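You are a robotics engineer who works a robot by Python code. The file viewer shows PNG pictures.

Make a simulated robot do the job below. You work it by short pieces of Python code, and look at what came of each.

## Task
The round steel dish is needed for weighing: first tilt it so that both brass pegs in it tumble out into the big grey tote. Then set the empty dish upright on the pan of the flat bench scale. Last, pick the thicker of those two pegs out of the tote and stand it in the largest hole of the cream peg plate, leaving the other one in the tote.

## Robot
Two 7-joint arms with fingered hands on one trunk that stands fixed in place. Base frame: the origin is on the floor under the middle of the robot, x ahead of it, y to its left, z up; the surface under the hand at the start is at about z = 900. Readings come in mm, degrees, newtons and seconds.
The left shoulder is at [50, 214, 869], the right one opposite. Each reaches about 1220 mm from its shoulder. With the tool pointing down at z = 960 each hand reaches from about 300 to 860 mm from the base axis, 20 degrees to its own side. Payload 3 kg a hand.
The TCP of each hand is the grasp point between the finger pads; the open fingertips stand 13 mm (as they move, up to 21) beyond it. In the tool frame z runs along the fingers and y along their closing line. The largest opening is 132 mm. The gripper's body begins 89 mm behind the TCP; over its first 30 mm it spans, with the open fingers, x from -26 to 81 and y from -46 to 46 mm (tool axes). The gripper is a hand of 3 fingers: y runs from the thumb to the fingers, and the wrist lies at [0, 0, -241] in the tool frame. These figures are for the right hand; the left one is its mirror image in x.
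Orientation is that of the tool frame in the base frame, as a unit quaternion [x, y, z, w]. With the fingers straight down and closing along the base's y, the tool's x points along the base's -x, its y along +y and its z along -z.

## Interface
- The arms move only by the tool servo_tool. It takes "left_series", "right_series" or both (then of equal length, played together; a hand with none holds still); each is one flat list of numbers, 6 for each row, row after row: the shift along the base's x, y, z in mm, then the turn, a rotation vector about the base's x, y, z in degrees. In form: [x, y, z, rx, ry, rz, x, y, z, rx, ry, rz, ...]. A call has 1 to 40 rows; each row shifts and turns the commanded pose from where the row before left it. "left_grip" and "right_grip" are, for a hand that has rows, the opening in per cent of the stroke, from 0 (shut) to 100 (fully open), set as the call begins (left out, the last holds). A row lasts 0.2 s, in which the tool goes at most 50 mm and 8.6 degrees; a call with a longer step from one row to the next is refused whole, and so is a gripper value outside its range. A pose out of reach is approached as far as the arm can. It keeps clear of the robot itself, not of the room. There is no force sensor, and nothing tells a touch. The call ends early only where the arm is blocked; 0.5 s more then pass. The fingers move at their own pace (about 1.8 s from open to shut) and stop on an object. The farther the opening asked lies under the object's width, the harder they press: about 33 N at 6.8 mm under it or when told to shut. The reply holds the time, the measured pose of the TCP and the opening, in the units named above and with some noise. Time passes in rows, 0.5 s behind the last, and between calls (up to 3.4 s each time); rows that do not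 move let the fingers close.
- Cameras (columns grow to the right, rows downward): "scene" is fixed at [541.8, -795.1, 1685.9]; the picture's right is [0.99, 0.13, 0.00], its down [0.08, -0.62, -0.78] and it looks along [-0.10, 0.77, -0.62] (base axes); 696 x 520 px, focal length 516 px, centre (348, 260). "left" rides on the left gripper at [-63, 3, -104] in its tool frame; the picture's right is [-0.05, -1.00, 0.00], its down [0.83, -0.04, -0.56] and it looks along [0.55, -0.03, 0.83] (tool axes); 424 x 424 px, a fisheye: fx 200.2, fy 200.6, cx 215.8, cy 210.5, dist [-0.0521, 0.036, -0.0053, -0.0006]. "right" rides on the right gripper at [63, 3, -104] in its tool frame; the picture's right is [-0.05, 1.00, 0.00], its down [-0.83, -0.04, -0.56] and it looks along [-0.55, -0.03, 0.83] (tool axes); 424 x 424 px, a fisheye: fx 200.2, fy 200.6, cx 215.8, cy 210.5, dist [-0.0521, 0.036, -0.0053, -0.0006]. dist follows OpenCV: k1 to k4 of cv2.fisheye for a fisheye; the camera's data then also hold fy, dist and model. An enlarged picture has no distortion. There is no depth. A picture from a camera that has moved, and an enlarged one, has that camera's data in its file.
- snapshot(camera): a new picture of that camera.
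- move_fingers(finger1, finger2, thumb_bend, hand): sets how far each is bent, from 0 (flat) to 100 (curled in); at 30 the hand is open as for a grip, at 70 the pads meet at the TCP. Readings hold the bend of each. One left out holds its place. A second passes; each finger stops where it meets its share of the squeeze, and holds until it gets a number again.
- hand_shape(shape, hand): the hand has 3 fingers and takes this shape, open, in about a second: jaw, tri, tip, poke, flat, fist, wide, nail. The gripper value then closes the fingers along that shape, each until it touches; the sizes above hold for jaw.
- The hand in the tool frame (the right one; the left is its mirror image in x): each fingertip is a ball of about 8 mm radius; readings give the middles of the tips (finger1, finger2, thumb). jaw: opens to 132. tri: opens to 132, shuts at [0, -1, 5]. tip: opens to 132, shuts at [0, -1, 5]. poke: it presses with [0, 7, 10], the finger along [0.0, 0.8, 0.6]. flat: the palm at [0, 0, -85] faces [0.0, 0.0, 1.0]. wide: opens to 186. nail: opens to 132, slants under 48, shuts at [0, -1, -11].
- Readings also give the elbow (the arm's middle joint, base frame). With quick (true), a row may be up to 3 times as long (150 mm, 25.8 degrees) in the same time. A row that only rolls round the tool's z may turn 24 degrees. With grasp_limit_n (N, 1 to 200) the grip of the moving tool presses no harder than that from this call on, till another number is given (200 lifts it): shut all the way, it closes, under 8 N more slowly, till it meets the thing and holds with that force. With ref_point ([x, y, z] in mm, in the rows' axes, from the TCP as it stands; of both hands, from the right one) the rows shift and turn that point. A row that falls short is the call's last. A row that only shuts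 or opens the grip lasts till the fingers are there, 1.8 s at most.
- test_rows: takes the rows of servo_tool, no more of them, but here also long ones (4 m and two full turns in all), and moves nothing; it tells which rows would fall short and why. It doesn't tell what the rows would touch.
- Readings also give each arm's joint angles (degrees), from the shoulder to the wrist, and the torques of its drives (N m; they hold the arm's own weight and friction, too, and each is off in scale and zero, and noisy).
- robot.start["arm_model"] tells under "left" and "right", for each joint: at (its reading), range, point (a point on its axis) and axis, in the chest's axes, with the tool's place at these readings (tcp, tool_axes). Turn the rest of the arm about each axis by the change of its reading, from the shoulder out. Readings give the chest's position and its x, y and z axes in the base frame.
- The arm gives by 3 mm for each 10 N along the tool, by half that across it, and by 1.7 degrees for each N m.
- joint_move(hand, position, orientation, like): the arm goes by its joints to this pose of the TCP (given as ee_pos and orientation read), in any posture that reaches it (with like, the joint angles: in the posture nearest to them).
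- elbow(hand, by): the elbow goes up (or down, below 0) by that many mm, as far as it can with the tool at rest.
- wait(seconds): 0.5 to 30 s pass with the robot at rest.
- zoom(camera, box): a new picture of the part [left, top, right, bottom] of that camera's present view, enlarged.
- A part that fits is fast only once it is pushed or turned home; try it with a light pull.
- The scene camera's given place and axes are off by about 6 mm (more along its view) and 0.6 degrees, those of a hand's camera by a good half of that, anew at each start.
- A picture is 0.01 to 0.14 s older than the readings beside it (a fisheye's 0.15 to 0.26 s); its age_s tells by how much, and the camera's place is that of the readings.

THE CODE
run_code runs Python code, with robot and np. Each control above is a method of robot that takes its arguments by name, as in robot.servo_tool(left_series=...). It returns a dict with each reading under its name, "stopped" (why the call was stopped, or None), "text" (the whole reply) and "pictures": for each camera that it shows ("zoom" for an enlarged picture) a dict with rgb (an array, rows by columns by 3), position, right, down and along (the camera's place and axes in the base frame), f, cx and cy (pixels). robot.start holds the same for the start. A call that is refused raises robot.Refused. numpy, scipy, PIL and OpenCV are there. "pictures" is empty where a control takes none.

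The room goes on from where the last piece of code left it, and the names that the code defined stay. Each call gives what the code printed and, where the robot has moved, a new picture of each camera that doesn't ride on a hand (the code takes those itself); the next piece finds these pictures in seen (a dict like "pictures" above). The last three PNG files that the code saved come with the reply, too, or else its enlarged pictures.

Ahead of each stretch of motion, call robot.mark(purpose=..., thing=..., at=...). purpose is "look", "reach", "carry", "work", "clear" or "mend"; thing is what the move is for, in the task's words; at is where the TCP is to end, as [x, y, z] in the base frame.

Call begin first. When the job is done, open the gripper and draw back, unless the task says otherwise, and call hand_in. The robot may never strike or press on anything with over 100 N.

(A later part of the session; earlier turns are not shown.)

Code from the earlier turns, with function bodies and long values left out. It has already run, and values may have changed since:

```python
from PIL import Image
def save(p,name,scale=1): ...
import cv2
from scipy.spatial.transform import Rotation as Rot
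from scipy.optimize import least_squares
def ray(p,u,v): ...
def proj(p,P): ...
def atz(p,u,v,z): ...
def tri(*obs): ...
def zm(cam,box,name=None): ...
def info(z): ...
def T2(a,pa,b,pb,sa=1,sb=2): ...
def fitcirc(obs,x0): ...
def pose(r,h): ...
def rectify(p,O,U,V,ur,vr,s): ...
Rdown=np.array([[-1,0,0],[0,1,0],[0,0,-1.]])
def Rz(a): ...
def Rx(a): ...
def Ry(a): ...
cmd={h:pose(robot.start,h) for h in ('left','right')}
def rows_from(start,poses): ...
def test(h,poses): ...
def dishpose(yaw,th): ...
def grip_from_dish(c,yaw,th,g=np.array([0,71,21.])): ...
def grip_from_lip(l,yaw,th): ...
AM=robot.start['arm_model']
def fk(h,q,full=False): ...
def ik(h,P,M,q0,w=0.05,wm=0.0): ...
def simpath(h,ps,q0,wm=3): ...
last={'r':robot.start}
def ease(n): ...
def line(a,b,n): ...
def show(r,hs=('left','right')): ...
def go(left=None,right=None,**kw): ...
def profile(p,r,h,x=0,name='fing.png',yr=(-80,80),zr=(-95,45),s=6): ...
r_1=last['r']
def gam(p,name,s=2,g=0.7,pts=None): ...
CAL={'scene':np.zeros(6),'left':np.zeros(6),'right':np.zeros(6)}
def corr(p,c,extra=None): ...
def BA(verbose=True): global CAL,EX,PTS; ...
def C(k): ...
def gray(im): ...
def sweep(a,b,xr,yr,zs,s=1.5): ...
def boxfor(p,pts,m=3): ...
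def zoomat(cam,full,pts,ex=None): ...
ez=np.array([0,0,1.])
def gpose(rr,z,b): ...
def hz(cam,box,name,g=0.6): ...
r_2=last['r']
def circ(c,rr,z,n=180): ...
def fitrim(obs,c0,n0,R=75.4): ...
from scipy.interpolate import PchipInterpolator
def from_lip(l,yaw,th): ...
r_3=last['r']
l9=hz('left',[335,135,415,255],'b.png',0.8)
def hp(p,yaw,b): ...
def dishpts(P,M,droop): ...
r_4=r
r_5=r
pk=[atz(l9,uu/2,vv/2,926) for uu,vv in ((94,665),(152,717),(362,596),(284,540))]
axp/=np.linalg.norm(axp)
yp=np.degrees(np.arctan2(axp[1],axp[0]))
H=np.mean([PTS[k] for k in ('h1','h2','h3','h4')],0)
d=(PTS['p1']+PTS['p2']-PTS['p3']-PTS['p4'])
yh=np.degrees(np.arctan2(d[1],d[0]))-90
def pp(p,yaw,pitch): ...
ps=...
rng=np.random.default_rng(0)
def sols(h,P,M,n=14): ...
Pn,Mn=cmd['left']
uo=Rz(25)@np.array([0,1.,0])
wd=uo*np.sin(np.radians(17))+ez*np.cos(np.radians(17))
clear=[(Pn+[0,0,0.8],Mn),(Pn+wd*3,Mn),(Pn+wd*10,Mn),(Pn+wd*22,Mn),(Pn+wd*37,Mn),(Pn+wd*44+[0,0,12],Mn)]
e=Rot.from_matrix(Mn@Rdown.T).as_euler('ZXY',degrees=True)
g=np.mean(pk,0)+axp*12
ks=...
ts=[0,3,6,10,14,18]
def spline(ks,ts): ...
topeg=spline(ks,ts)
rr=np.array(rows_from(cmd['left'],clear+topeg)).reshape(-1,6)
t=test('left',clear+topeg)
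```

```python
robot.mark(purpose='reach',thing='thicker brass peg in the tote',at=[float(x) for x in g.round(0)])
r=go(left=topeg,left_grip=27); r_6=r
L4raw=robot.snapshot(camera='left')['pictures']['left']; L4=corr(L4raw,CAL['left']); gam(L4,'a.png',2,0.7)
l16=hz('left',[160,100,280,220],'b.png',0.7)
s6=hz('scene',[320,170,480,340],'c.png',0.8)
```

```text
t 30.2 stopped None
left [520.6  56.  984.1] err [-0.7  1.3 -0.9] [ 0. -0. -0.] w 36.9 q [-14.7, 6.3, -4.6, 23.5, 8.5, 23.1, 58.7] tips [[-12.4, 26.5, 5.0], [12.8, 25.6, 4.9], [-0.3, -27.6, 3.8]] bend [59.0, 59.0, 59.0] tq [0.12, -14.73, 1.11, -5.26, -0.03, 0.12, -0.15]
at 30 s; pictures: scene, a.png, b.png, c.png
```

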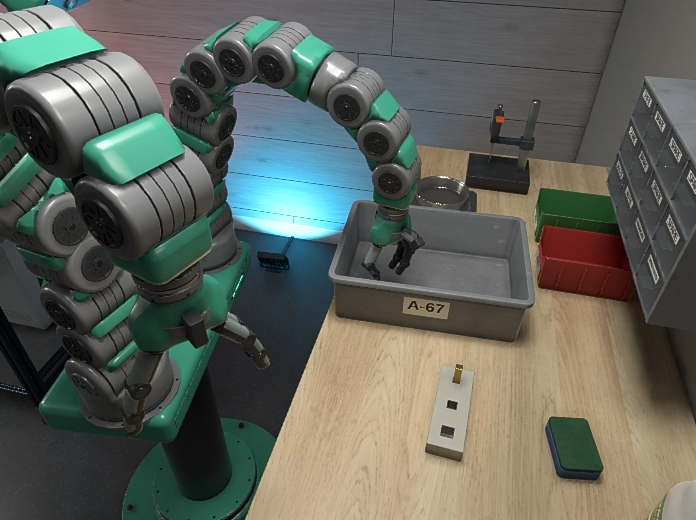

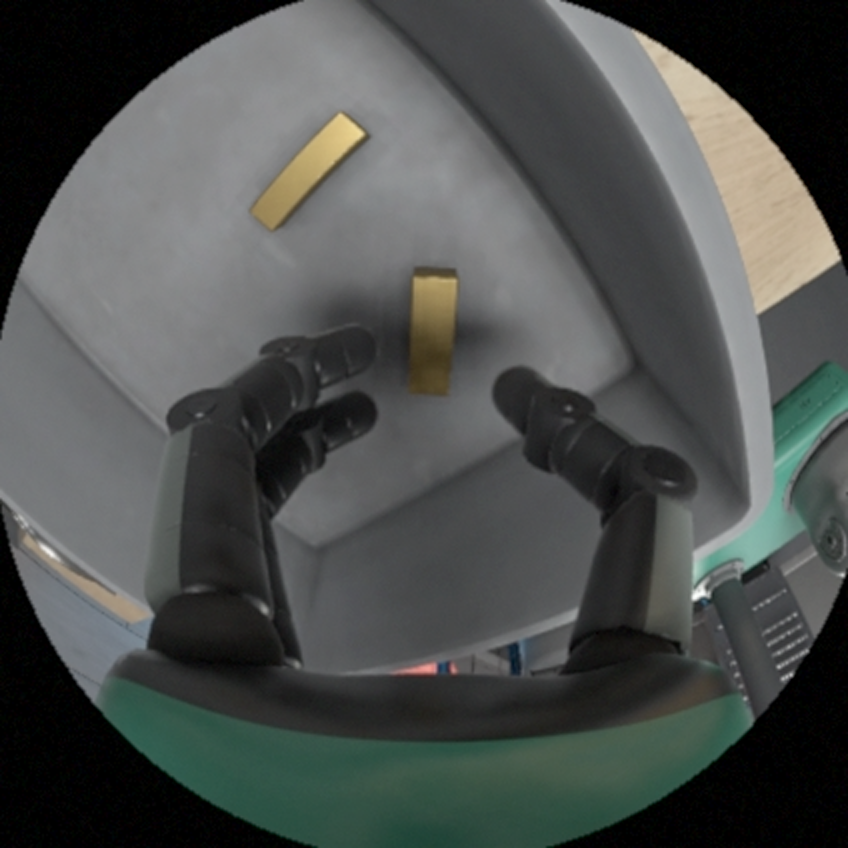

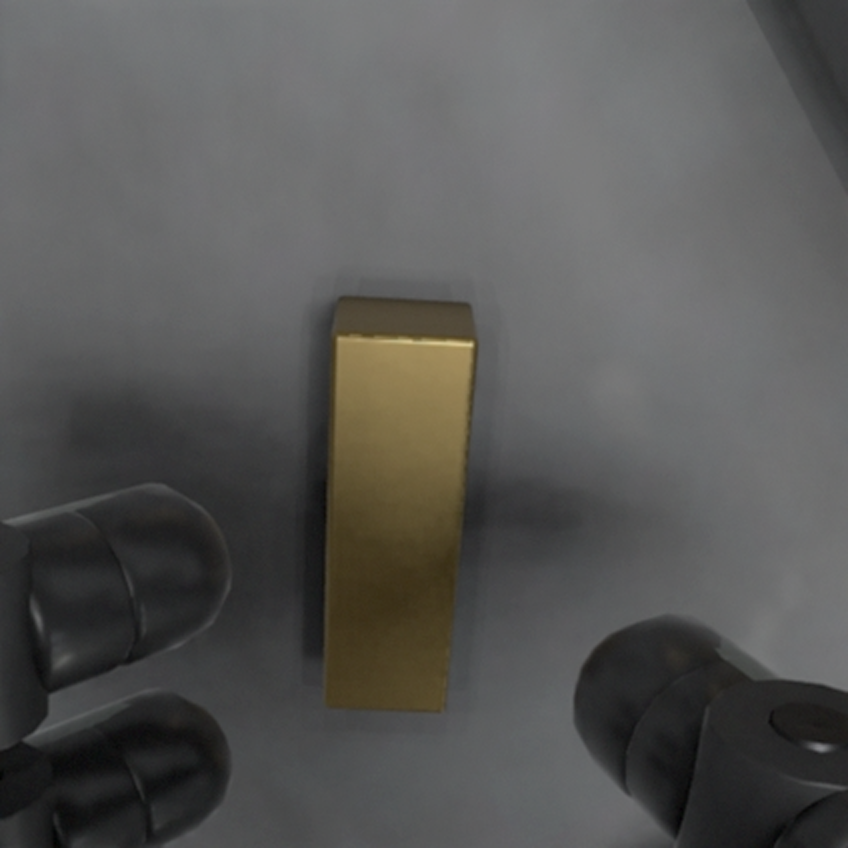

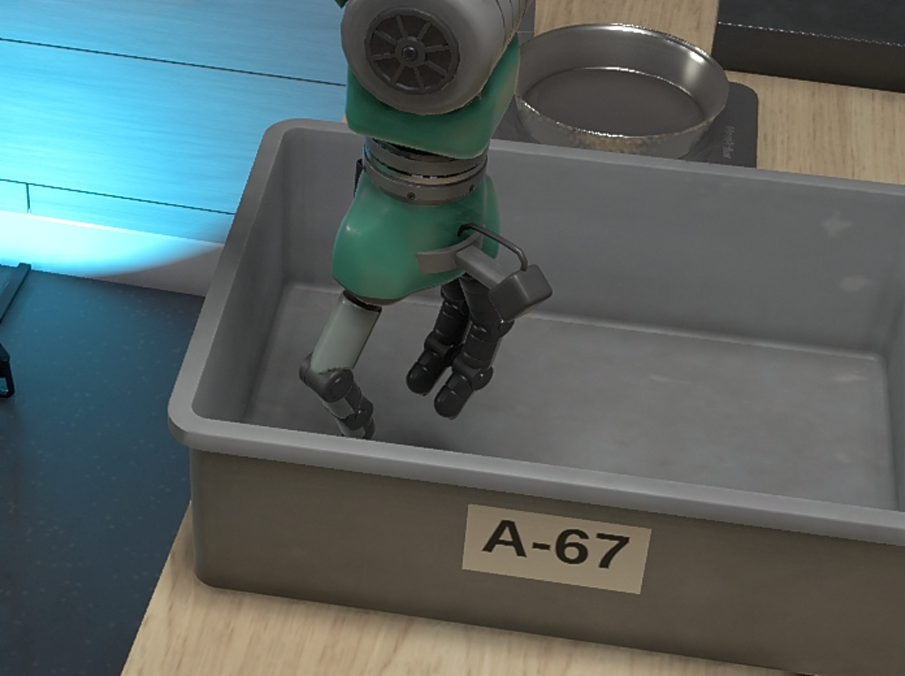

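```python
A9=((94,665),(152,717),(362,596),(284,540)); A16=((325,709),(445,712),(477,341),(333,335))
pk2=[]
for p_,q_ in zip(A9,A16): X=T2(l9,p_,l16,q_,2,2); print(X); pk2.append(X[0])
print([round(np.linalg.norm(pk2[i]-pk2[(i+1)%4]),1) for i in range(4)])
print('bottom',T2(l9,(388,574),l16,(472,302),2,2),T2(l9,(309,521),l16,(340,296),2,2))
for zz in (919,922,925):
    q=[atz(l16,uu/2,vv/2,zz) for uu,vv in A16]; print(zz,np.mean(q,0).round(1),[round(np.linalg.norm(q[i]-q[(i+1)%4]),1) for i in range(4)])
print('thin',[np.linalg.norm(atz(L4,x[0]/2,x[1]/2,918)-atz(L4,x[2]/2,x[3]/2,918)).round(1) for x in ((340,112,368,135),(251,211,274,230),(340,112,251,211))])
print('floor corner',T2(L4,(317,548),C('z4'),(121,175),2,1), T2(L4,(317,548),C('l2'),(527,492),2,2),'near corner',atz(L4,640/2,366/2,904))
print('rim corner',T2(L4,(748,512),s6,(194,412),2,1.3))
print('rim edge',[atz(L4,uu/2,vv/2,1027).round(1) for uu,vv in ((548,0),(620,105),(680,225),(725,360))],[atz(s6,uu/1.3,vv/1.3,1027).round(1) for uu,vv in ((300,431),(500,459),(800,498))])
print('floor edge',[atz(L4,uu/2,vv/2,904).round(1) for uu,vv in ((360,0),(470,108),(570,240))])
# camera housing corners seen from the scene camera
P6,M6=pose(r_6,'left')
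for uv in ((552,291),(538,265),(506,320),(490,295)):
    o,d=ray(s6,uv[0]/1.3,uv[1]/1.3); o=M6.T@(o-P6); d=M6.T@d
    print([ (o+d*(yy-o[1])/d[1]).round(0) for yy in (-10,3,16)])
```

```text
(array([493. ,  97.6, 908.8]), [1.0, 1.0])
(array([418.1, 130.3, 786.6]), [0.1, 0.1])
(array([535.3,  30.1, 953. ]), [0.2, 0.2])
(array([545.5,  42.8, 946.8]), [0.3, 0.3])
[np.float64(147.0), np.float64(226.9), np.float64(17.4), np.float64(84.9)]
bottom (array([534.6,  30.2, 934.2]), [0.3, 0.3]) (array([545.7,  42.6, 930.6]), [0.5, 0.5])
919 [512.5  63.4 919. ] [np.float64(20.1), np.float64(60.4), np.float64(19.8), np.float64(60.7)]
922 [513.5  62.4 922. ] [np.float64(19.7), np.float64(59.4), np.float64(19.5), np.float64(59.6)]
925 [514.5  61.5 925. ] [np.float64(19.3), np.float64(58.3), np.float64(19.1), np.float64(58.5)]
thin [np.float64(16.2), np.float64(14.8), np.float64(58.0)]
floor corner (array([446. , 249. , 912.4]), [1.6, 1.6]) (array([442.6, 257.2, 904.9]), [1.2, 1.2]) near corner [418.50055884 -12.36947183 904.        ]
rim corner (array([ 422.2,  -11.2, 1021.6]), [2.5, 2.5])
rim edge [array([ 580.5,  -22.6, 1027. ]), array([ 560.5,  -20.1, 1027. ]), array([ 538. ,  -17.7, 1027. ]), array([ 506.1,  -15.2, 1027. ])] [array([ 475.9,  -22. , 1027. ]), array([ 574.5,  -30.7, 1027. ]), array([ 717. ,  -41.1, 1027. ])]
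floor edge [array([656.3, -27.3, 904. ]), array([581.5, -22.5, 904. ]), array([504.2, -17.6, 904. ])]
[array([-105.,  -10., -149.]), array([ -93.,    3., -136.]), array([ -82.,   16., -123.])]
[array([ -94.,  -10., -157.]), array([ -83.,    3., -144.]), array([ -71.,   16., -131.])]
[array([ -79.,  -10., -115.]), array([ -67.,    3., -101.]), array([-55.,  16., -87.])]
[array([ -67.,  -10., -122.]), array([ -55.,    3., -109.]), array([-42.,  16., -95.])]
at 30 s; pictures: none, as the robot has not moved
```

```python
q=np.array([atz(l16,uu/2,vv/2,922) for uu,vv in A16]); pc=q.mean(0); axp=q[2]+q[3]-q[0]-q[1]; axp/=np.linalg.norm(axp); yp=np.degrees(np.arctan2(axp[1],axp[0])); print(pc,yp)
off=(cmd['left'][0]-P6)*0.4
g=pc+axp*12+off; g[2]=919.2
Gp=pp(g,yp,5); print(g)
path=line(cmd['left'],(g+[0,0,6],Gp[1]),5)+[(g+[0,0,2],Gp[1]),Gp]
robot.mark(purpose='reach',thing='thicker brass peg in the tote',at=[float(x) for x in g.round(0)])
r=go(left=path); r_7=r
l17=hz('left',[155,135,285,265],'a.png',0.7)
s7=hz('scene',[340,220,450,310],'c.png',0.8)
```

```text
[513.52358646  62.43762883 922.        ] -45.63634641870393
[522.19266344  53.32799906 919.2       ]
t 32.0 stopped None
left [521.4  54.  919.7] err [-0.8  0.7  0.5] [-0.1  0.  -0. ] w 37.5 q [-15.2, 8.1, -5.6, 24.4, 9.2, 20.9, 59.2] tips [[-12.4, 26.5, 5.0], [12.8, 25.6, 4.9], [-0.3, -27.6, 3.8]] bend [59.0, 59.0, 59.0] tq [0.37, -11.25, 1.41, -1.22, -0.12, 1.0, -0.09]
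at 32 s; pictures: scene, a.png, c.png
```

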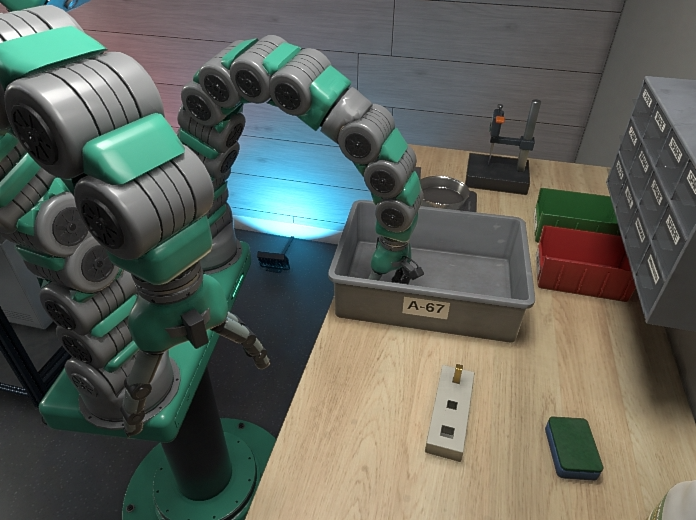

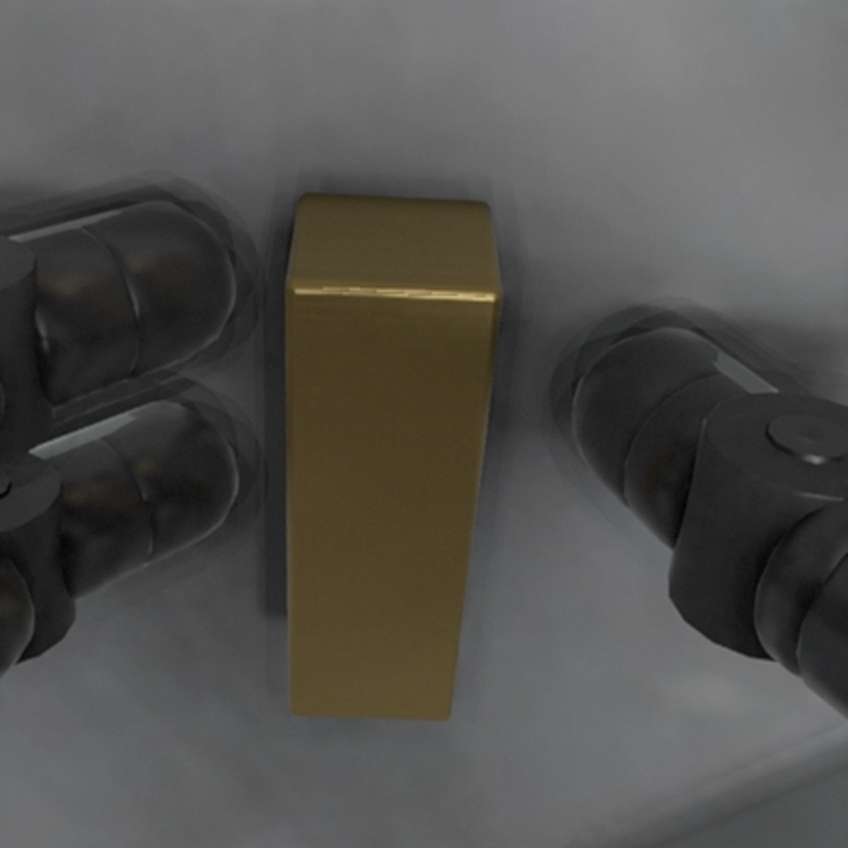

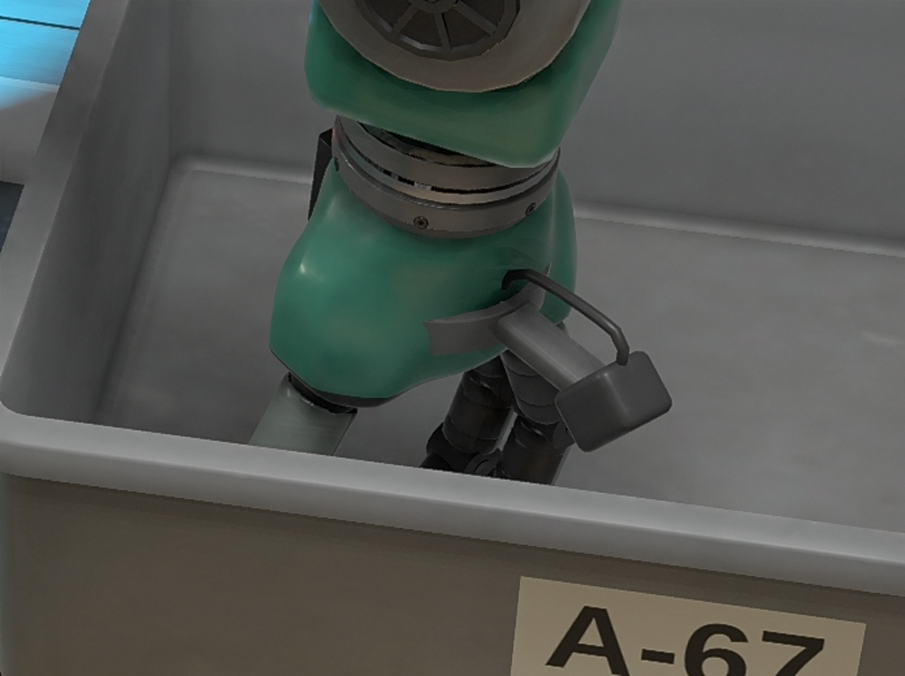

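```python
A17=((291,715),(451,720),(501,296),(287,289))
for p_,q_ in zip(A16,A17): print(T2(l16,p_,l17,q_,2,2))
print(T2(l16,(472,302),l17,(490,202),2,2),T2(l16,(340,296),l17,(299,194),2,2))
def pnp(obs,c0,M0,dims=(60,19,19),free=False):
    def res(x):
        M=Rot.from_rotvec(x[3:6]).as_matrix()@M0; dd=np.array(dims,float)
        if free: dd=dd+[0,x[6],x[6]]
        o=[]
        for p,s,lst in obs:
            for sg,uv in lst: o+=list(proj(p,x[:3]+M@(np.array(sg)*dd/2))*s-uv)
        return np.array(o)
    r=least_squares(res,np.r_[c0,0,0,0,0][:7 if free else 6],x_scale=[1,1,1,.02,.02,.02,1][:7 if free else 6])
    return r.x[:3],Rot.from_rotvec(r.x[3:6]).as_matrix()@M0,np.round(r.fun,1),r.x[6:]
# peg frame: x toward the top end, y toward the fingers, z up
lst=[((-1,1,1),A17[0]),((-1,-1,1),A17[1]),((1,-1,1),A17[2]),((1,1,1),A17[3]),((1,-1,-1),(490,202)),((1,1,-1),(299,194))]
c_,M_,e_,f_=pnp([(l17,2,lst)],[513,62,913],Rz(yp),free=True); print(c_.round(1),Rot.from_matrix(M_).as_euler('ZYX',degrees=True).round(1),e_,f_)
P7,M7=pose(r_7,'left')
for t in r_7['left_fingertips']: X=P7+M7@np.array(t); print((M_.T@(X-c_)).round(1),proj(l17,X)*2)
```

```text
(array([502.6,  87.2, 929.3]), [0.0, 0.0])
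(array([489.7,  73.6, 929.7]), [0.0, 0.0])
(array([529.7,  33.1, 930.9]), [0.0, 0.0])
(array([542.8,  45.9, 931.4]), [0.0, 0.0])
(array([529.7,  32.8, 912.6]), [0.1, 0.1]) (array([543.1,  45.7, 913.3]), [0.2, 0.2])
[512.6  63.5 914.2] [-45.5  -0.5   0.3] [ 0.3  0.   0.2  0.   0.9  1.1 -0.7 -1.  -1.4  0.1  0.7 -0.3] [0.9160862]
[24.9 26.1 -1. ] [135.4328154  271.96837483]
[-0.2 25.3  1.5] [158.98194832 480.42979474]
[ 12.8 -28.    1.7] [646.27694222 406.16212144]
at 32 s; pictures: none, as the robot has not moved
```

```python
r=go(left=[cmd['left']],left_grip=0)
l18=hz('left',[155,135,285,265],'a.png',0.7)
if 14<r['left_width']<23:
    robot.mark(purpose='carry',thing='thicker brass peg to the largest hole of the peg plate',at=[647,-281,960])
    g=cmd['left'][0]
    ks=[cmd['left'],pp(g+[0,2,22],yp,4.5),pp(g+[2,4,95],yp+2,0),pp(g+[12,-8,165],yp+6,-10)]
    r=go(left=spline(ks,[0,2,5,8])); r_8=r
    l19=hz('left',[155,135,285,265],'b.png',0.7)
    L5=corr(robot.snapshot(camera='left')['pictures']['left'],CAL['left']); gam(L5,'c.png',2,0.7)
```

```text
t 33.9 stopped None
left [521.5  54.2 919.5] err [-0.7  0.9  0.3] [-0.1  0.  -0. ] w 16.4 q [-15.2, 8.1, -5.6, 24.4, 9.2, 20.9, 59.2] tips [[-11.4, 15.1, 5.4], [12.1, 15.6, 5.0], [0.2, -13.6, 2.8]] bend [65.0, 65.0, 66.0] tq [-0.2, -13.03, 1.2, -1.84, 0.04, 0.2, -0.08]
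t 36.0 stopped None
left [ 533.8   46.1 1084.2] err [-0.4  0.8  0. ] [ 0.  -0.1  0.2] w 16.4 q [-13.7, 3.3, -2.5, 22.6, 9.6, 23.6, 63.2] tips [[-11.4, 15.1, 5.4], [12.1, 15.6, 5.0], [0.2, -13.6, 2.8]] bend [65.0, 65.0, 66.0] tq [0.25, -16.61, 0.74, -9.62, 0.21, -0.59, -0.09]
at 36 s; pictures: scene, a.png, b.png, c.png
```

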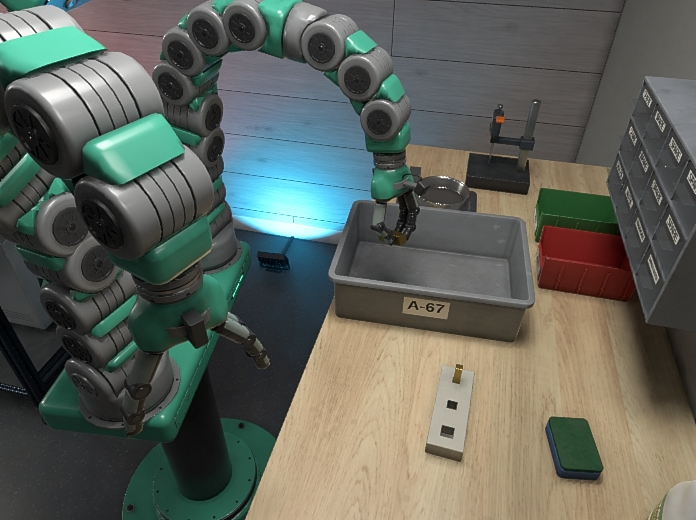

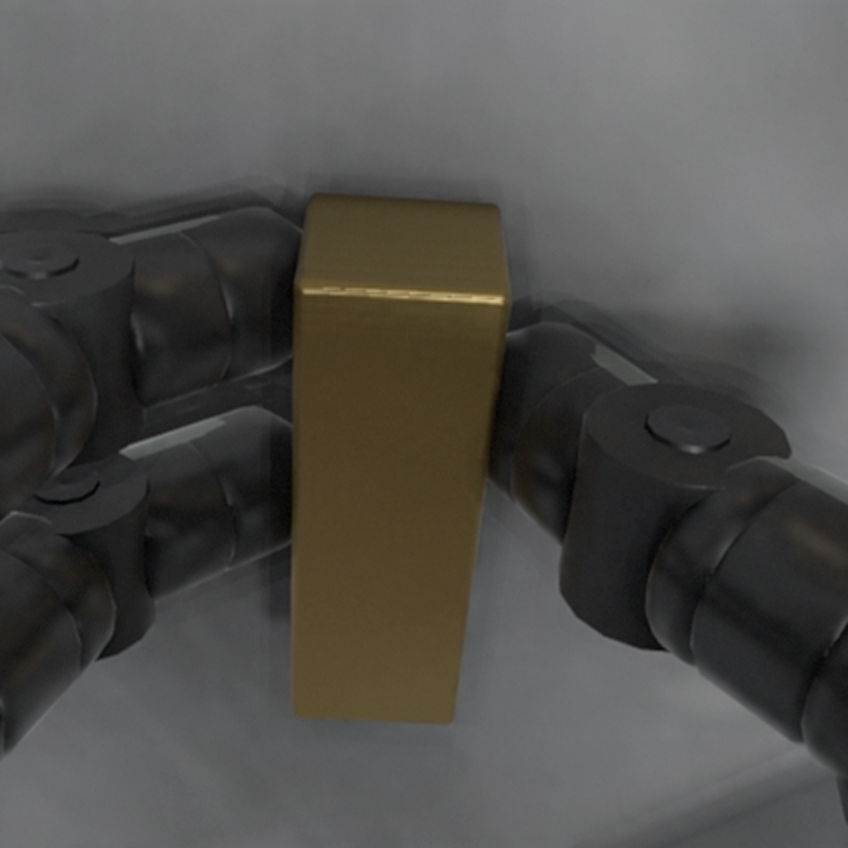

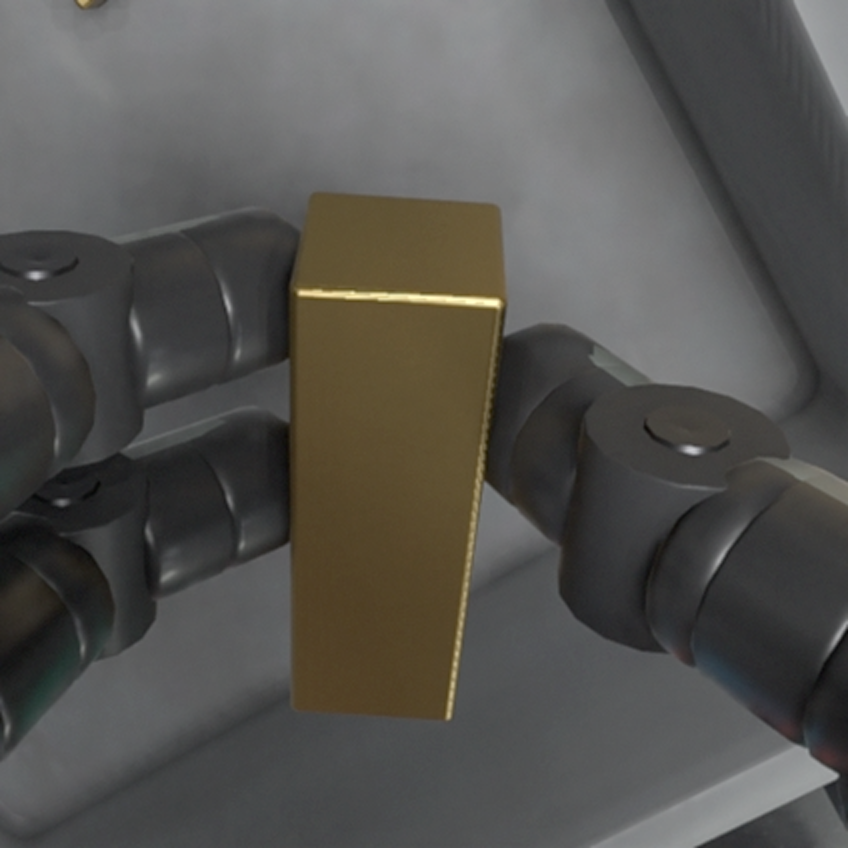

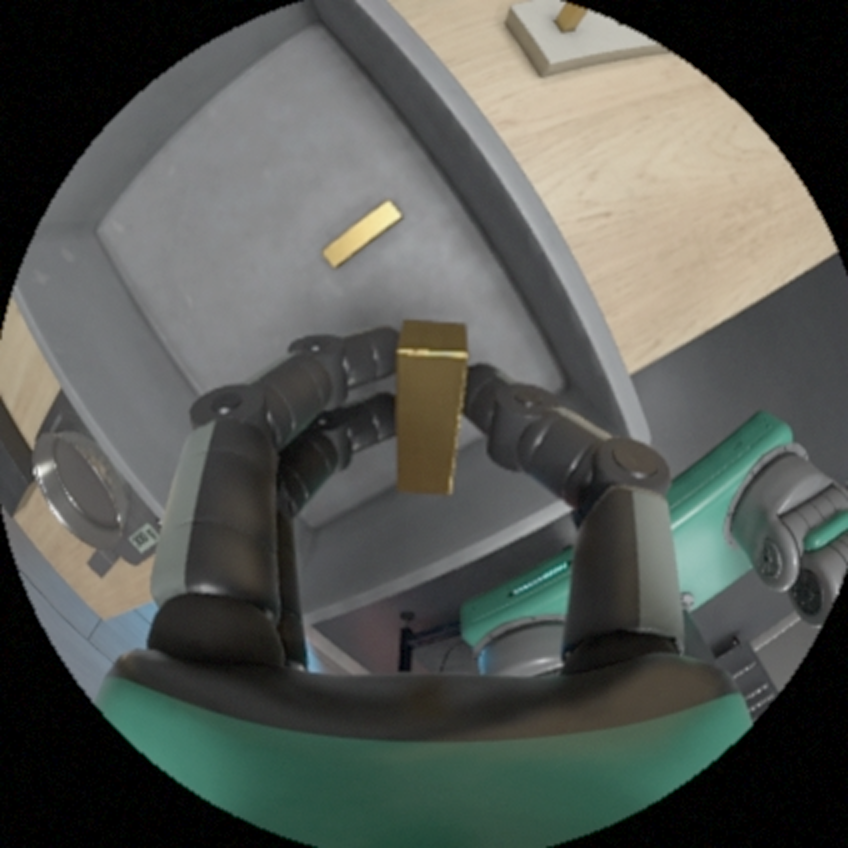

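```python
P8,M8=pose(r_8,'left')
lst=[((-1,1,1),(292,710)),((-1,-1,1),(453,721)),((1,-1,1),(506,301)),((1,1,1),(291,290)),((1,-1,-1),(501,205)),((1,1,-1),(311,192))]
Mp0=M8@np.array([[-1,0,0],[0,1,0],[0,0,-1.]])
c_,M_,e_,f_=pnp([(l19,2,lst)],P8,Mp0,free=True); print((M8.T@(c_-P8)).round(1),Rot.from_matrix(Mp0.T@M_).as_rotvec(degrees=True).round(1),e_,f_)
pegc=M8.T@(c_-P8); pegM=M8.T@M_
# wanted peg frame: x up, z toward the robot
Mw=Rz(yh)@np.array([[0,0,-1],[0,1,0],[1,0,0.]])
def ins(zb,dxy=(0,0),Mw=Mw):
    M=Mw@pegM.T; return (np.array([H[0]+dxy[0],H[1]+dxy[1],zb+30])-M@pegc,M)
print(ins(912)[0],ins(912)[1].round(3))
q0=np.array(r_8['left_joint angles']); print('fk err',(fk('left',q0)[0]-P8).round(1))
qf,e=ik('left',*ins(912),np.array([-51,22,7,14,48,-13,47.]),0.02,3); print(qf.round(1),e)
q1,e=ik('left',*ins(975),qf,0.02,3); print(q1.round(1),e)
jp=[]
for t in np.linspace(0,1,15)[1:]:
    q=q0+(q1-q0)*t; P,M,pts=fk('left',q,True); jp.append((P,M)); print(q.round(0),P.round(0),M[:,2].round(2),'wrist',pts[5].round(0),'j5',pts[4].round(0),'pegend',(P+M@np.array([42,0,5])).round(0))
test('left',jp)
test('left',jp+[ins(940),ins(912)])
```

```text
[13.  -1.   7.4] [-1.8 -6.1 -0.3] [ 0.8  0.3 -0.4 -0.3  0.8  1.5 -0.5 -1.7 -0.5 -0.1 -0.1  0.4] [1.01681721]
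[ 641.73217057 -278.86537314  955.71098999] [[-0.105  0.141  0.984]
 [ 0.012  0.99  -0.14 ]
 [-0.994 -0.003 -0.106]]
fk err [-96.7  20.6  22.2]
[-51.5  22.6   7.2  14.3  48.2 -14.2  48.1] 0.001556852418180547
[-51.2  20.3   7.4  15.3  49.6 -13.9  44.2] 0.0012573299970706643
[-16.   5.  -2.  22.  12.  21.  62.] [ 471.   18. 1098.] [ 0.22 -0.21 -0.95] wrist [ 418.   68. 1329.] j5 [ 317.  118. 1475.] pegend [ 442.   44. 1081.]
[-19.   6.  -1.  22.  15.  18.  60.] [ 500.  -30. 1093.] [ 0.3  -0.3  -0.91] wrist [ 429.   42. 1312.] j5 [ 337.  104. 1460.] pegend [ 474.   -6. 1071.]
[-22.   7.  -0.  21.  18.  16.  59.] [ 527.  -76. 1090.] [ 0.37 -0.38 -0.85] wrist [ 438.   16. 1295.] j5 [ 355.   89. 1443.] pegend [ 503.  -54. 1063.]
[-24.   8.   0.  21.  21.  13.  58.] [ 550. -120. 1088.] [ 0.44 -0.45 -0.78] wrist [ 445.  -11. 1276.] j5 [ 371.   72. 1425.] pegend [ 528.  -99. 1058.]
[-27.   9.   1.  20.  24.  10.  56.] [ 571. -159. 1087.] [ 0.5 -0.5 -0.7] wrist [ 449.  -38. 1257.] j5 [ 385.   54. 1405.] pegend [ 551. -141. 1054.]
[-30.  11.   2.  19.  27.   8.  55.] [ 589. -193. 1086.] [ 0.57 -0.53 -0.62] wrist [ 452.  -64. 1237.] j5 [ 398.   35. 1383.] pegend [ 572. -179. 1050.]
[-32.  12.   2.  19.  30.   5.  54.] [ 605. -223. 1084.] [ 0.64 -0.55 -0.54] wrist [ 452.  -90. 1215.] j5 [ 408.   16. 1360.] pegend [ 590. -211. 1046.]
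[-35.  13.   3.  18.  32.   2.  52.] [ 619. -246. 1081.] [ 0.7  -0.54 -0.47] wrist [ 450. -116. 1193.] j5 [ 416.   -4. 1336.] pegend [ 606. -238. 1041.]
[-38.  14.   4.  18.  35.  -1.  51.] [ 631. -265. 1075.] [ 0.76 -0.51 -0.39] wrist [ 447. -141. 1170.] j5 [ 421.  -23. 1311.] pegend [ 620. -259. 1035.]
[-40.  15.   5.  17.  38.  -3.  50.] [ 640. -278. 1068.] [ 0.82 -0.47 -0.33] wrist [ 441. -164. 1147.] j5 [ 424.  -43. 1285.] pegend [ 631. -274. 1026.]
[-43.  17.   5.  17.  41.  -6.  48.] [ 645. -285. 1058.] [ 0.87 -0.41 -0.27] wrist [ 434. -187. 1122.] j5 [ 425.  -62. 1258.] pegend [ 639. -284. 1016.]
[-46.  18.   6.  16.  44.  -9.  47.] [ 648. -288. 1046.] [ 0.92 -0.33 -0.21] wrist [ 426. -208. 1097.] j5 [ 423.  -80. 1231.] pegend [ 644. -287. 1004.]
[-49.  19.   7.  16.  47. -11.  46.] [ 647. -285. 1033.] [ 0.96 -0.24 -0.16] wrist [ 416. -227. 1071.] j5 [ 420.  -97. 1202.] pegend [ 645. -286.  991.]
[-51.  20.   7.  15.  50. -14.  44.] [ 642. -279. 1019.] [ 0.98 -0.14 -0.11] wrist [ 404. -245. 1044.] j5 [ 414. -113. 1174.] pegend [ 642. -279.  976.]
every row is in reach
left fingertips at the last pose, as now bent (base frame): [[650.0, -263.0, 1029.0], [647.0, -263.0, 1005.0], [642.0, -292.0, 1018.0]]
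every row is in reach
left fingertips at the last pose, as now bent (base frame): [[650.0, -263.0, 966.0], [647.0, -263.0, 942.0], [642.0, -292.0, 955.0]]
at 36 s; pictures: scene
```

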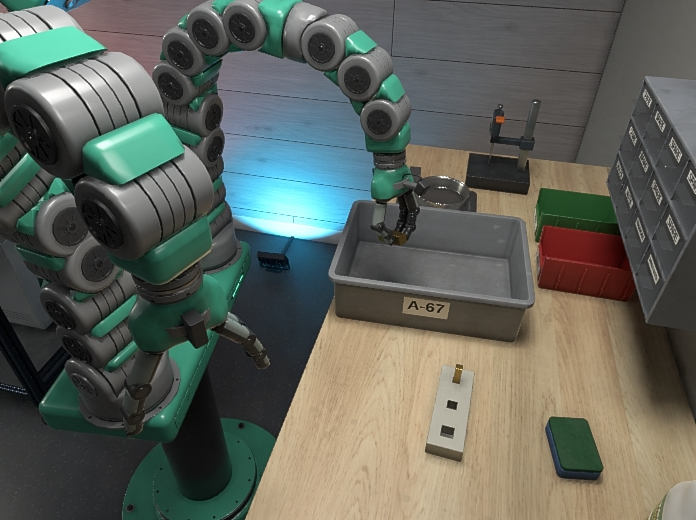

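```python
data=[(np.array(r_['left_joint angles']),)+pose(r_,'left') for r_ in (robot.start,r_1,r_2,r_3,r_4,r_5,r_6,r_7,r_8)]
def chain(q,L,s3=-1,s5=-1,s7=-1,o7=0):
    h0,a2,b,a3,c,a4,d,a6,e=L[:9]
    P=np.array([50,213.7,869.]); M=Rz(q[0]); pts=[]
    def adv(l):
        nonlocal P; P=P+M[:,2]*l; pts.append(P.copy())
    adv(h0)
    for i in range(3): M=M@Ry(q[1]); adv(a2 if i<2 else b)
    for i in range(2): M=M@Rx(s3*q[2]); adv(a3 if i<1 else c)
    for i in range(4): M=M@Ry(q[3]); adv(a4 if i<3 else d)
    M=M@Rz(s5*q[4])
    for i in range(3): M=M@Ry(q[5]); adv(a6 if i<2 else e)
    M=M@Rz(s7*q[6]+o7)
    return P,M,np.array(pts)
L0_=np.array([86,75,75,75,75,75,130,70,241.])
q,P,M=data[0]; Pm,Mm,_=chain(q,L0_); print(Pm,P,Rot.from_matrix(Mm.T@M).as_rotvec(degrees=True))
o7=Rot.from_matrix(Mm.T@M).as_rotvec(degrees=True)[2]
def res(L): return np.concatenate([chain(q,L,o7=o7)[0]-P for q,P,M in data]+[(L-L0_)/20,[(L[8]-241)*2]])
fr=least_squares(res,L0_); LL=fr.x; print(LL.round(1),np.abs(fr.fun).max())
print([np.linalg.norm(Rot.from_matrix(chain(q,LL,o7=o7)[1].T@M).as_rotvec(degrees=True)).round(1) for q,P,M in data])
print(chain(data[-1][0],LL,o7=o7)[2].round(0),r_8['left_elbow'])
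def fk(h,q,full=False):
    P,M,pts=chain(q,LL,o7=o7); return (P,M,pts) if full else (P,M)
def sols(P,M,n=14):
    rg=np.array(AM['left']['range']); out=[]
    for i in range(n):
        q,e=ik('left',P,M,rng.uniform(rg[:,0],rg[:,1]),0.0,3)
        if e<1 and not any(np.abs(q-o).max()<8 for o in out): out.append(q)
    for q in out: print('  ',q.round(0),fk('left',q,True)[2][6:-1].round(0).tolist())
sols(*ins(912))
```

```text
[ 407.35242494   97.01446483 1263.28926919] [ 426.9   90.1 1269.3] [ 0.11753535 -0.16709369 89.96317719]
[ 92.4  69.   84.   74.6  75.4  76.  141.6  75.5 241. ] 1.2817419448265923
[np.float64(0.2), np.float64(0.2), np.float64(0.2), np.float64(0.3), np.float64(0.2), np.float64(0.4), np.float64(0.5), np.float64(0.2), np.float64(0.3)]
[[  50.  214.  961.]
 [  54.  213. 1030.]
 [  62.  211. 1099.]
 [  76.  207. 1182.]
 [  87.  201. 1255.]
 [  98.  192. 1329.]
 [ 136.  176. 1393.]
 [ 196.  157. 1436.]
 [ 267.  137. 1452.]
 [ 403.  104. 1427.]
 [ 463.   87. 1385.]
 [ 501.   73. 1321.]
 [ 534.   46. 1084.]] [264.8, 134.5, 1452.1]
   [-48.  16. -17.  27.  75. -19.  77.] [[160.0, -60.0, 1251.0], [188.0, -128.0, 1232.0], [222.0, -177.0, 1185.0], [284.0, -212.0, 1063.0], [337.0, -230.0, 1012.0], [404.0, -245.0, 981.0]]
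   [ -46.   15.  -20.   26. -102.   18. -103.] [[153.0, -60.0, 1245.0], [179.0, -129.0, 1226.0], [214.0, -178.0, 1179.0], [282.0, -213.0, 1060.0], [337.0, -230.0, 1011.0], [404.0, -245.0, 981.0]]
at 36 s; pictures: none, as the robot has not moved
```

```python
def totedist(X):
    l=(X-[421,-13,0])@Rz(-4.3); dx=np.maximum(np.maximum(-13-l[...,0],l[...,0]-390),0); dy=np.maximum(np.maximum(-13-l[...,1],l[...,1]-285),0); dz=np.maximum(X[...,2]-1027,0)
    return np.sqrt(dx**2+dy**2+dz**2)
for j3 in (-25,-15,-5,5):
    q,e=ik('left',*ins(912),np.array([-50,17,j3,26,70,-19,70.]),0.05,0); print(q.round(0),round(e,2),fk('left',q,True)[2][8:-1].round(0).tolist())
qf,e=ik('left',*ins(912),np.array([-50,17,-8,26,65,-19,65.]),0.05,0)
q1,e=ik('left',*ins(958),qf,0.05,0); print(qf.round(1),q1.round(1),e)
jp=[];qs=[]
for t in np.linspace(0,1,17)[1:]:
    q=q0+(q1-q0)*t; P,M,pts=fk('left',q,True); jp.append((P,M)); qs.append(q)
    pe=P+M@np.array([43,-1,5])
    print(q.round(0),P.round(0),'wrist',pts[-2].round(0),'pegend',pe.round(0),'tote: peg',totedist(pe).round(0),'arm',totedist(pts[5:-1]).min().round(0))
rr=np.array(rows_from(cmd['left'],jp)).reshape(-1,6); print(np.linalg.norm(rr[:,:3],axis=1).round(0),np.linalg.norm(rr[:,3:],axis=1).round(1))
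test('left',jp+[ins(935),ins(912)])
```

```text
[-45.  15. -20.  26.  79. -18.  77.] 0.01 [[212.0, -178.0, 1178.0], [282.0, -213.0, 1060.0], [337.0, -230.0, 1011.0], [404.0, -245.0, 981.0]]
[-50.  16. -15.  27.  72. -19.  77.] 0.01 [[228.0, -176.0, 1189.0], [286.0, -212.0, 1065.0], [338.0, -230.0, 1013.0], [404.0, -245.0, 981.0]]
[-54.  16.  -8.  27.  65. -21.  75.] 0.02 [[246.0, -170.0, 1198.0], [291.0, -209.0, 1070.0], [339.0, -229.0, 1015.0], [404.0, -245.0, 981.0]]
[-58.  16.  -2.  28.  58. -23.  73.] 0.03 [[264.0, -160.0, 1204.0], [296.0, -204.0, 1073.0], [340.0, -227.0, 1016.0], [404.0, -245.0, 981.0]]
[-53.5  15.6  -9.1  27.3  65.5 -20.9  75.6] [-53.7  13.9  -8.6  27.3  66.5 -19.9  71.1] 0.011369937538171896
[-16.   4.  -3.  23.  13.  21.  64.] [5.570e+02 1.000e+00 1.072e+03] wrist [ 509.   43. 1305.] pegend [ 526.   26. 1056.] tote: peg 29.0 arm 278.0
[-19.   5.  -3.  23.  17.  18.  64.] [ 578.  -43. 1063.] wrist [ 514.   14. 1288.] pegend [ 547.  -20. 1043.] tote: peg 16.0 arm 261.0
[-21.   5.  -4.  23.  20.  15.  65.] [ 596.  -85. 1054.] wrist [ 517.  -14. 1271.] pegend [ 567.  -63. 1031.] tote: peg 27.0 arm 244.0
[-24.   6.  -4.  24.  24.  13.  65.] [ 611. -124. 1047.] wrist [ 518.  -42. 1253.] pegend [ 583. -105. 1021.] tote: peg 66.0 arm 226.0
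[-26.   7.  -4.  24.  27.  10.  66.] [ 625. -160. 1041.] wrist [ 517.  -68. 1235.] pegend [ 598. -143. 1011.] tote: peg 103.0 arm 211.0
[-29.   7.  -5.  24.  31.   7.  66.] [ 636. -192. 1035.] wrist [ 514.  -93. 1217.] pegend [ 611. -177. 1003.] tote: peg 136.0 arm 199.0
[-31.   8.  -5.  25.  34.   5.  67.] [ 646. -219. 1029.] wrist [ 509. -116. 1198.] pegend [ 622. -207.  995.] tote: peg 165.0 arm 191.0
[-34.   9.  -6.  25.  38.   2.  67.] [ 654. -242. 1023.] wrist [ 503. -138. 1179.] pegend [ 632. -233.  987.] tote: peg 190.0 arm 186.0
[-36.   9.  -6.  25.  42.  -1.  68.] [ 660. -261. 1017.] wrist [ 495. -159. 1160.] pegend [ 640. -254.  980.] tote: peg 211.0 arm 184.0
[-39.  10.  -6.  26.  45.  -4.  68.] [ 665. -275. 1012.] wrist [ 486. -177. 1141.] pegend [ 646. -270.  973.] tote: peg 226.0 arm 185.0
[-41.  11.  -7.  26.  49.  -6.  69.] [ 667. -285. 1007.] wrist [ 475. -194. 1121.] pegend [ 651. -282.  967.] tote: peg 238.0 arm 188.0
[-44.  11.  -7.  26.  52.  -9.  69.] [ 667. -290. 1003.] wrist [ 463. -208. 1102.] pegend [ 654. -289.  962.] tote: peg 245.0 arm 192.0
[-46.  12.  -7.  26.  56. -12.  70.] [ 665. -292. 1000.] wrist [ 450. -220. 1082.] pegend [ 655. -292.  958.] tote: peg 247.0 arm 194.0
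[-49.  13.  -8.  27.  59. -14.  70.] [ 660. -290.  999.] wrist [ 436. -231. 1063.] pegend [ 653. -291.  956.] tote: peg 247.0 arm 199.0
[-51.  13.  -8.  27.  63. -17.  71.] [ 653. -286.  999.] wrist [ 421. -239. 1045.] pegend [ 649. -287.  956.] tote: peg 243.0 arm 206.0
[-54.  14.  -9.  27.  66. -20.  71.] [ 642. -279. 1002.] wrist [ 404. -245. 1027.] pegend [ 642. -280.  958.] tote: peg 237.0 arm 216.0
[51. 50. 46. 43. 39. 34. 30. 25. 20. 16. 11.  7.  4.  5.  9. 13.] [5.5 5.4 5.3 5.2 5.1 5.  5.  5.  5.  5.  5.1 5.2 5.4 5.5 5.7 5.9]
every row is in reach
left fingertips at the last pose, as now bent (base frame): [[649.0, -263.0, 966.0], [647.0, -263.0, 942.0], [642.0, -292.0, 955.0]]
at 36 s; pictures: scene
```

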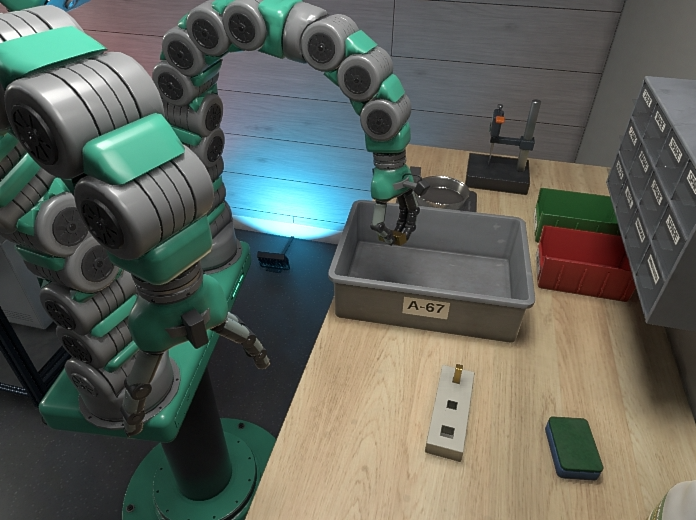

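```python
q1,e=ik('left',*ins(955),qf,0.02,0)
jp=[]; n=19
dP0=cmd['left'][0]-fk('left',q0)[0]
for t in ease(n):
    q=q0+(q1-q0)*t; q[1]-=1.3*np.sin(np.pi*t**0.7); P,M,pts=fk('left',q,True); jp.append((P+dP0*(1-t),M))
    pe=P+M@np.array([43,-1,5]); print(P.round(0),pe.round(0),totedist(pe).round(0))
jp[-1]=ins(955)
rr=np.array(rows_from(cmd['left'],jp)).reshape(-1,6); print(np.linalg.norm(rr[:,:3],axis=1).round(0),np.linalg.norm(rr[:,3:],axis=1).round(1))
t=test('left',jp+[ins(935),ins(912)])
if 'every row' in t['text'] and np.linalg.norm(rr[:,:3],axis=1).max()<50:
    robot.mark(purpose='carry',thing='thicker brass peg to the largest hole of the peg plate',at=[642,-279,956])
    r=go(left=jp); r_9=r
    L6raw=robot.snapshot(camera='left')['pictures']['left']; gam(L6raw,'a.png',2,0.7)
    l20=hz('left',[155,160,285,290],'b.png',0.7)
    s8=hz('scene',[400,355,490,465],'c.png',0.8)
```

```text
[ 545.   24. 1088.] [ 513.   50. 1073.] 46.0
[ 558.   -3. 1088.] [ 527.   22. 1071.] 44.0
[ 572.  -34. 1089.] [ 542.  -10. 1068.] 41.0
[ 587.  -68. 1088.] [ 558.  -46. 1064.] 39.0
[ 601. -103. 1088.] [ 574.  -83. 1061.] 56.0
[ 615. -139. 1086.] [ 589. -121. 1056.] 87.0
[ 628. -172. 1083.] [ 604. -157. 1051.] 119.0
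[ 639. -203. 1079.] [ 617. -191. 1044.] 150.0
[ 649. -230. 1072.] [ 628. -220. 1036.] 178.0
[ 657. -252. 1064.] [ 638. -245. 1026.] 202.0
[ 663. -269. 1055.] [ 645. -265. 1015.] 221.0
[ 667. -281. 1044.] [ 651. -279. 1004.] 235.0
[ 668. -288. 1034.] [ 655. -288.  992.] 243.0
[ 667. -292. 1024.] [ 656. -292.  982.] 248.0
[ 664. -292. 1015.] [ 655. -293.  973.] 249.0
[ 659. -290. 1008.] [ 653. -291.  966.] 247.0
[ 654. -286. 1004.] [ 650. -288.  960.] 244.0
[ 647. -282. 1000.] [ 646. -284.  957.] 240.0
[ 642. -279.  999.] [ 642. -280.  955.] 237.0
[25. 30. 34. 37. 38. 38. 36. 33. 29. 25. 20. 16. 13. 10.  9.  9.  8.  8.
  7.] [3.6 4.  4.5 4.8 5.  5.1 5.2 5.2 5.1 5.  5.  4.9 4.8 4.6 4.5 4.2 3.8 3.4
 2.8]
every row is in reach
left fingertips at the last pose, as now bent (base frame): [[649.0, -263.0, 966.0], [647.0, -263.0, 942.0], [642.0, -292.0, 955.0]]
t 40.2 stopped None
left [ 640.9 -277.9  998. ] err [-0.8  1.  -0.7] [-0.2  0.1 -0.4] w 16.3 q [-43.2, 13.5, -23.3, 26.2, 83.7, -15.3, 74.3] tips [[-11.4, 15.1, 5.4], [12.1, 15.6, 5.0], [0.2, -13.6, 2.8]] bend [65.0, 65.0, 66.0] tq [-0.33, -22.97, 2.88, -4.13, -0.42, -2.44, -0.12]
at 40 s; pictures: scene, a.png, b.png, c.png
```

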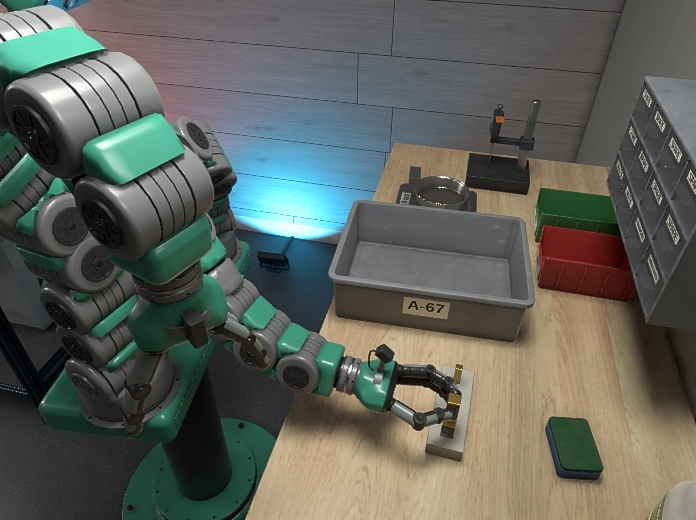

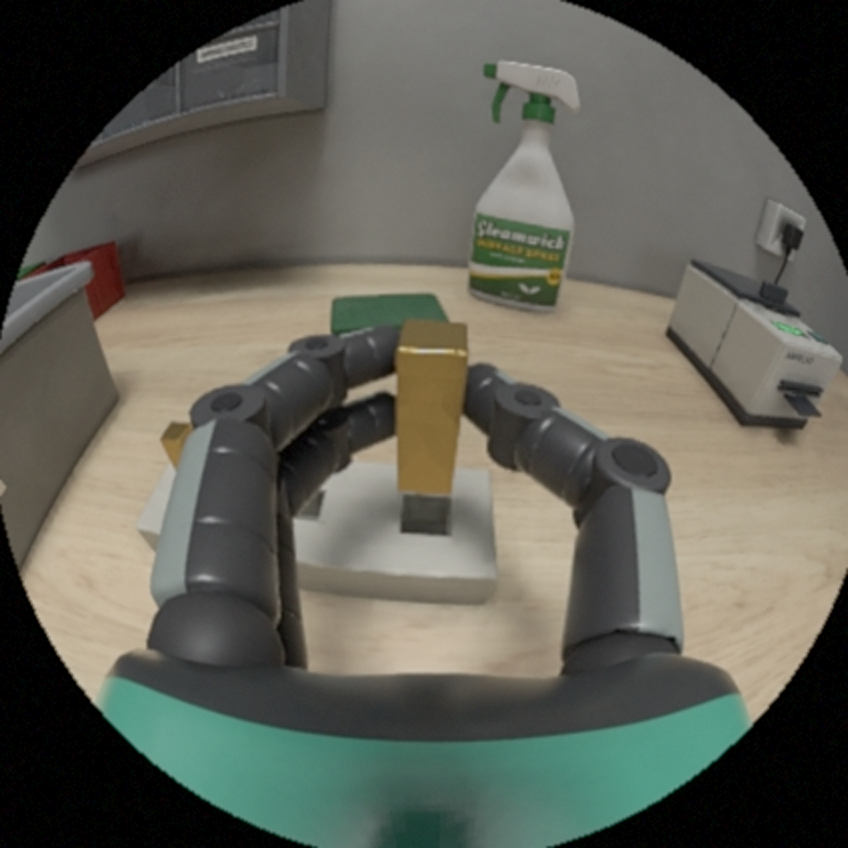

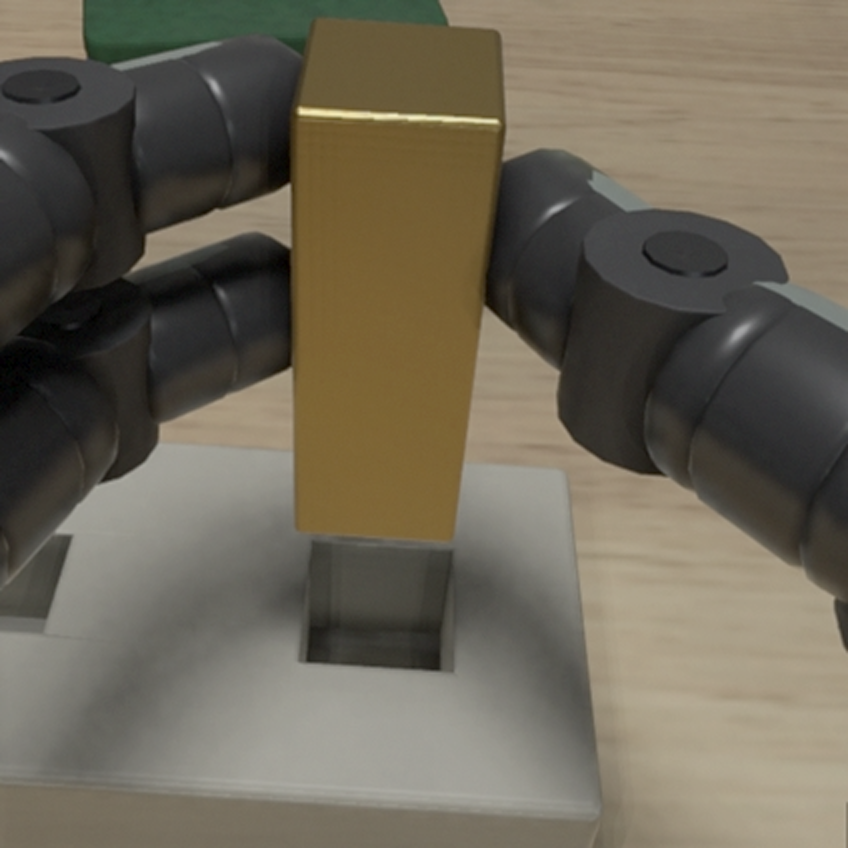

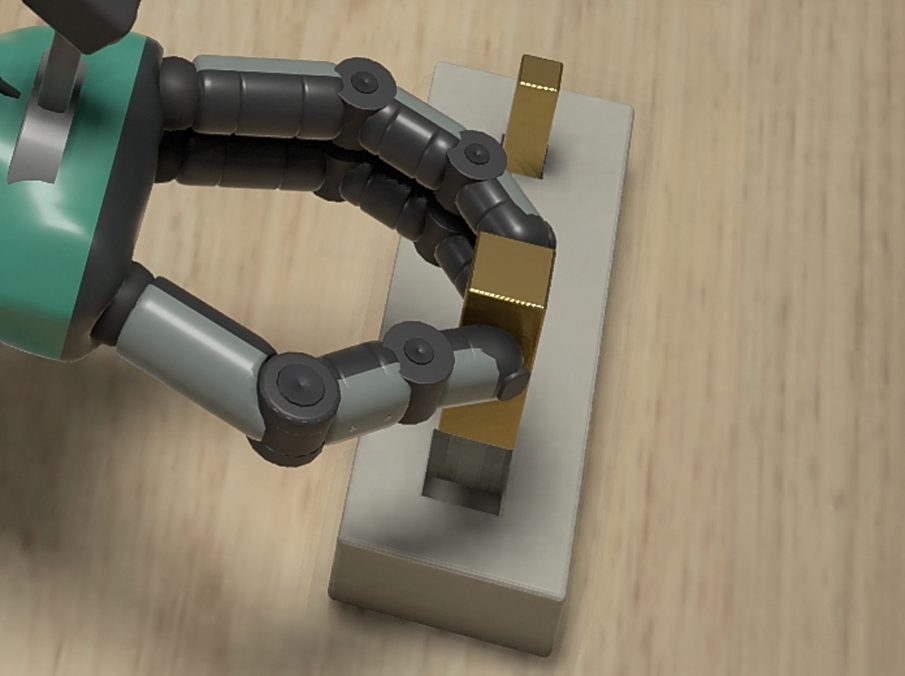

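```python
def crop(p,box,name,s,g=0.7,grid=10):
    im=np.clip((np.asarray(p['rgb'])/255.)**g*255,0,255).astype('uint8')[box[1]:box[3],box[0]:box[2]]
    im=cv2.resize(im,None,fx=s,fy=s,interpolation=cv2.INTER_CUBIC); Image.fromarray(im).save(name)
l21=hz('left',[180,230,250,300],'a.png',0.7)
s9=corr(zm('scene',[425,388,477,442]),CAL['scene']); gam(s9,'b.png',1.6,0.8)
R3=robot.snapshot(camera='right')['pictures']['right']; print(proj(R3,np.array([H,H+[0,0,85]])))
r6=hz('right',[335,150,405,220],'c.png',0.8)
```

```text
[[351.59745521 177.24372896]
 [370.56514676 194.02615512]]
at 40 s; pictures: a.png, b.png, c.png
```

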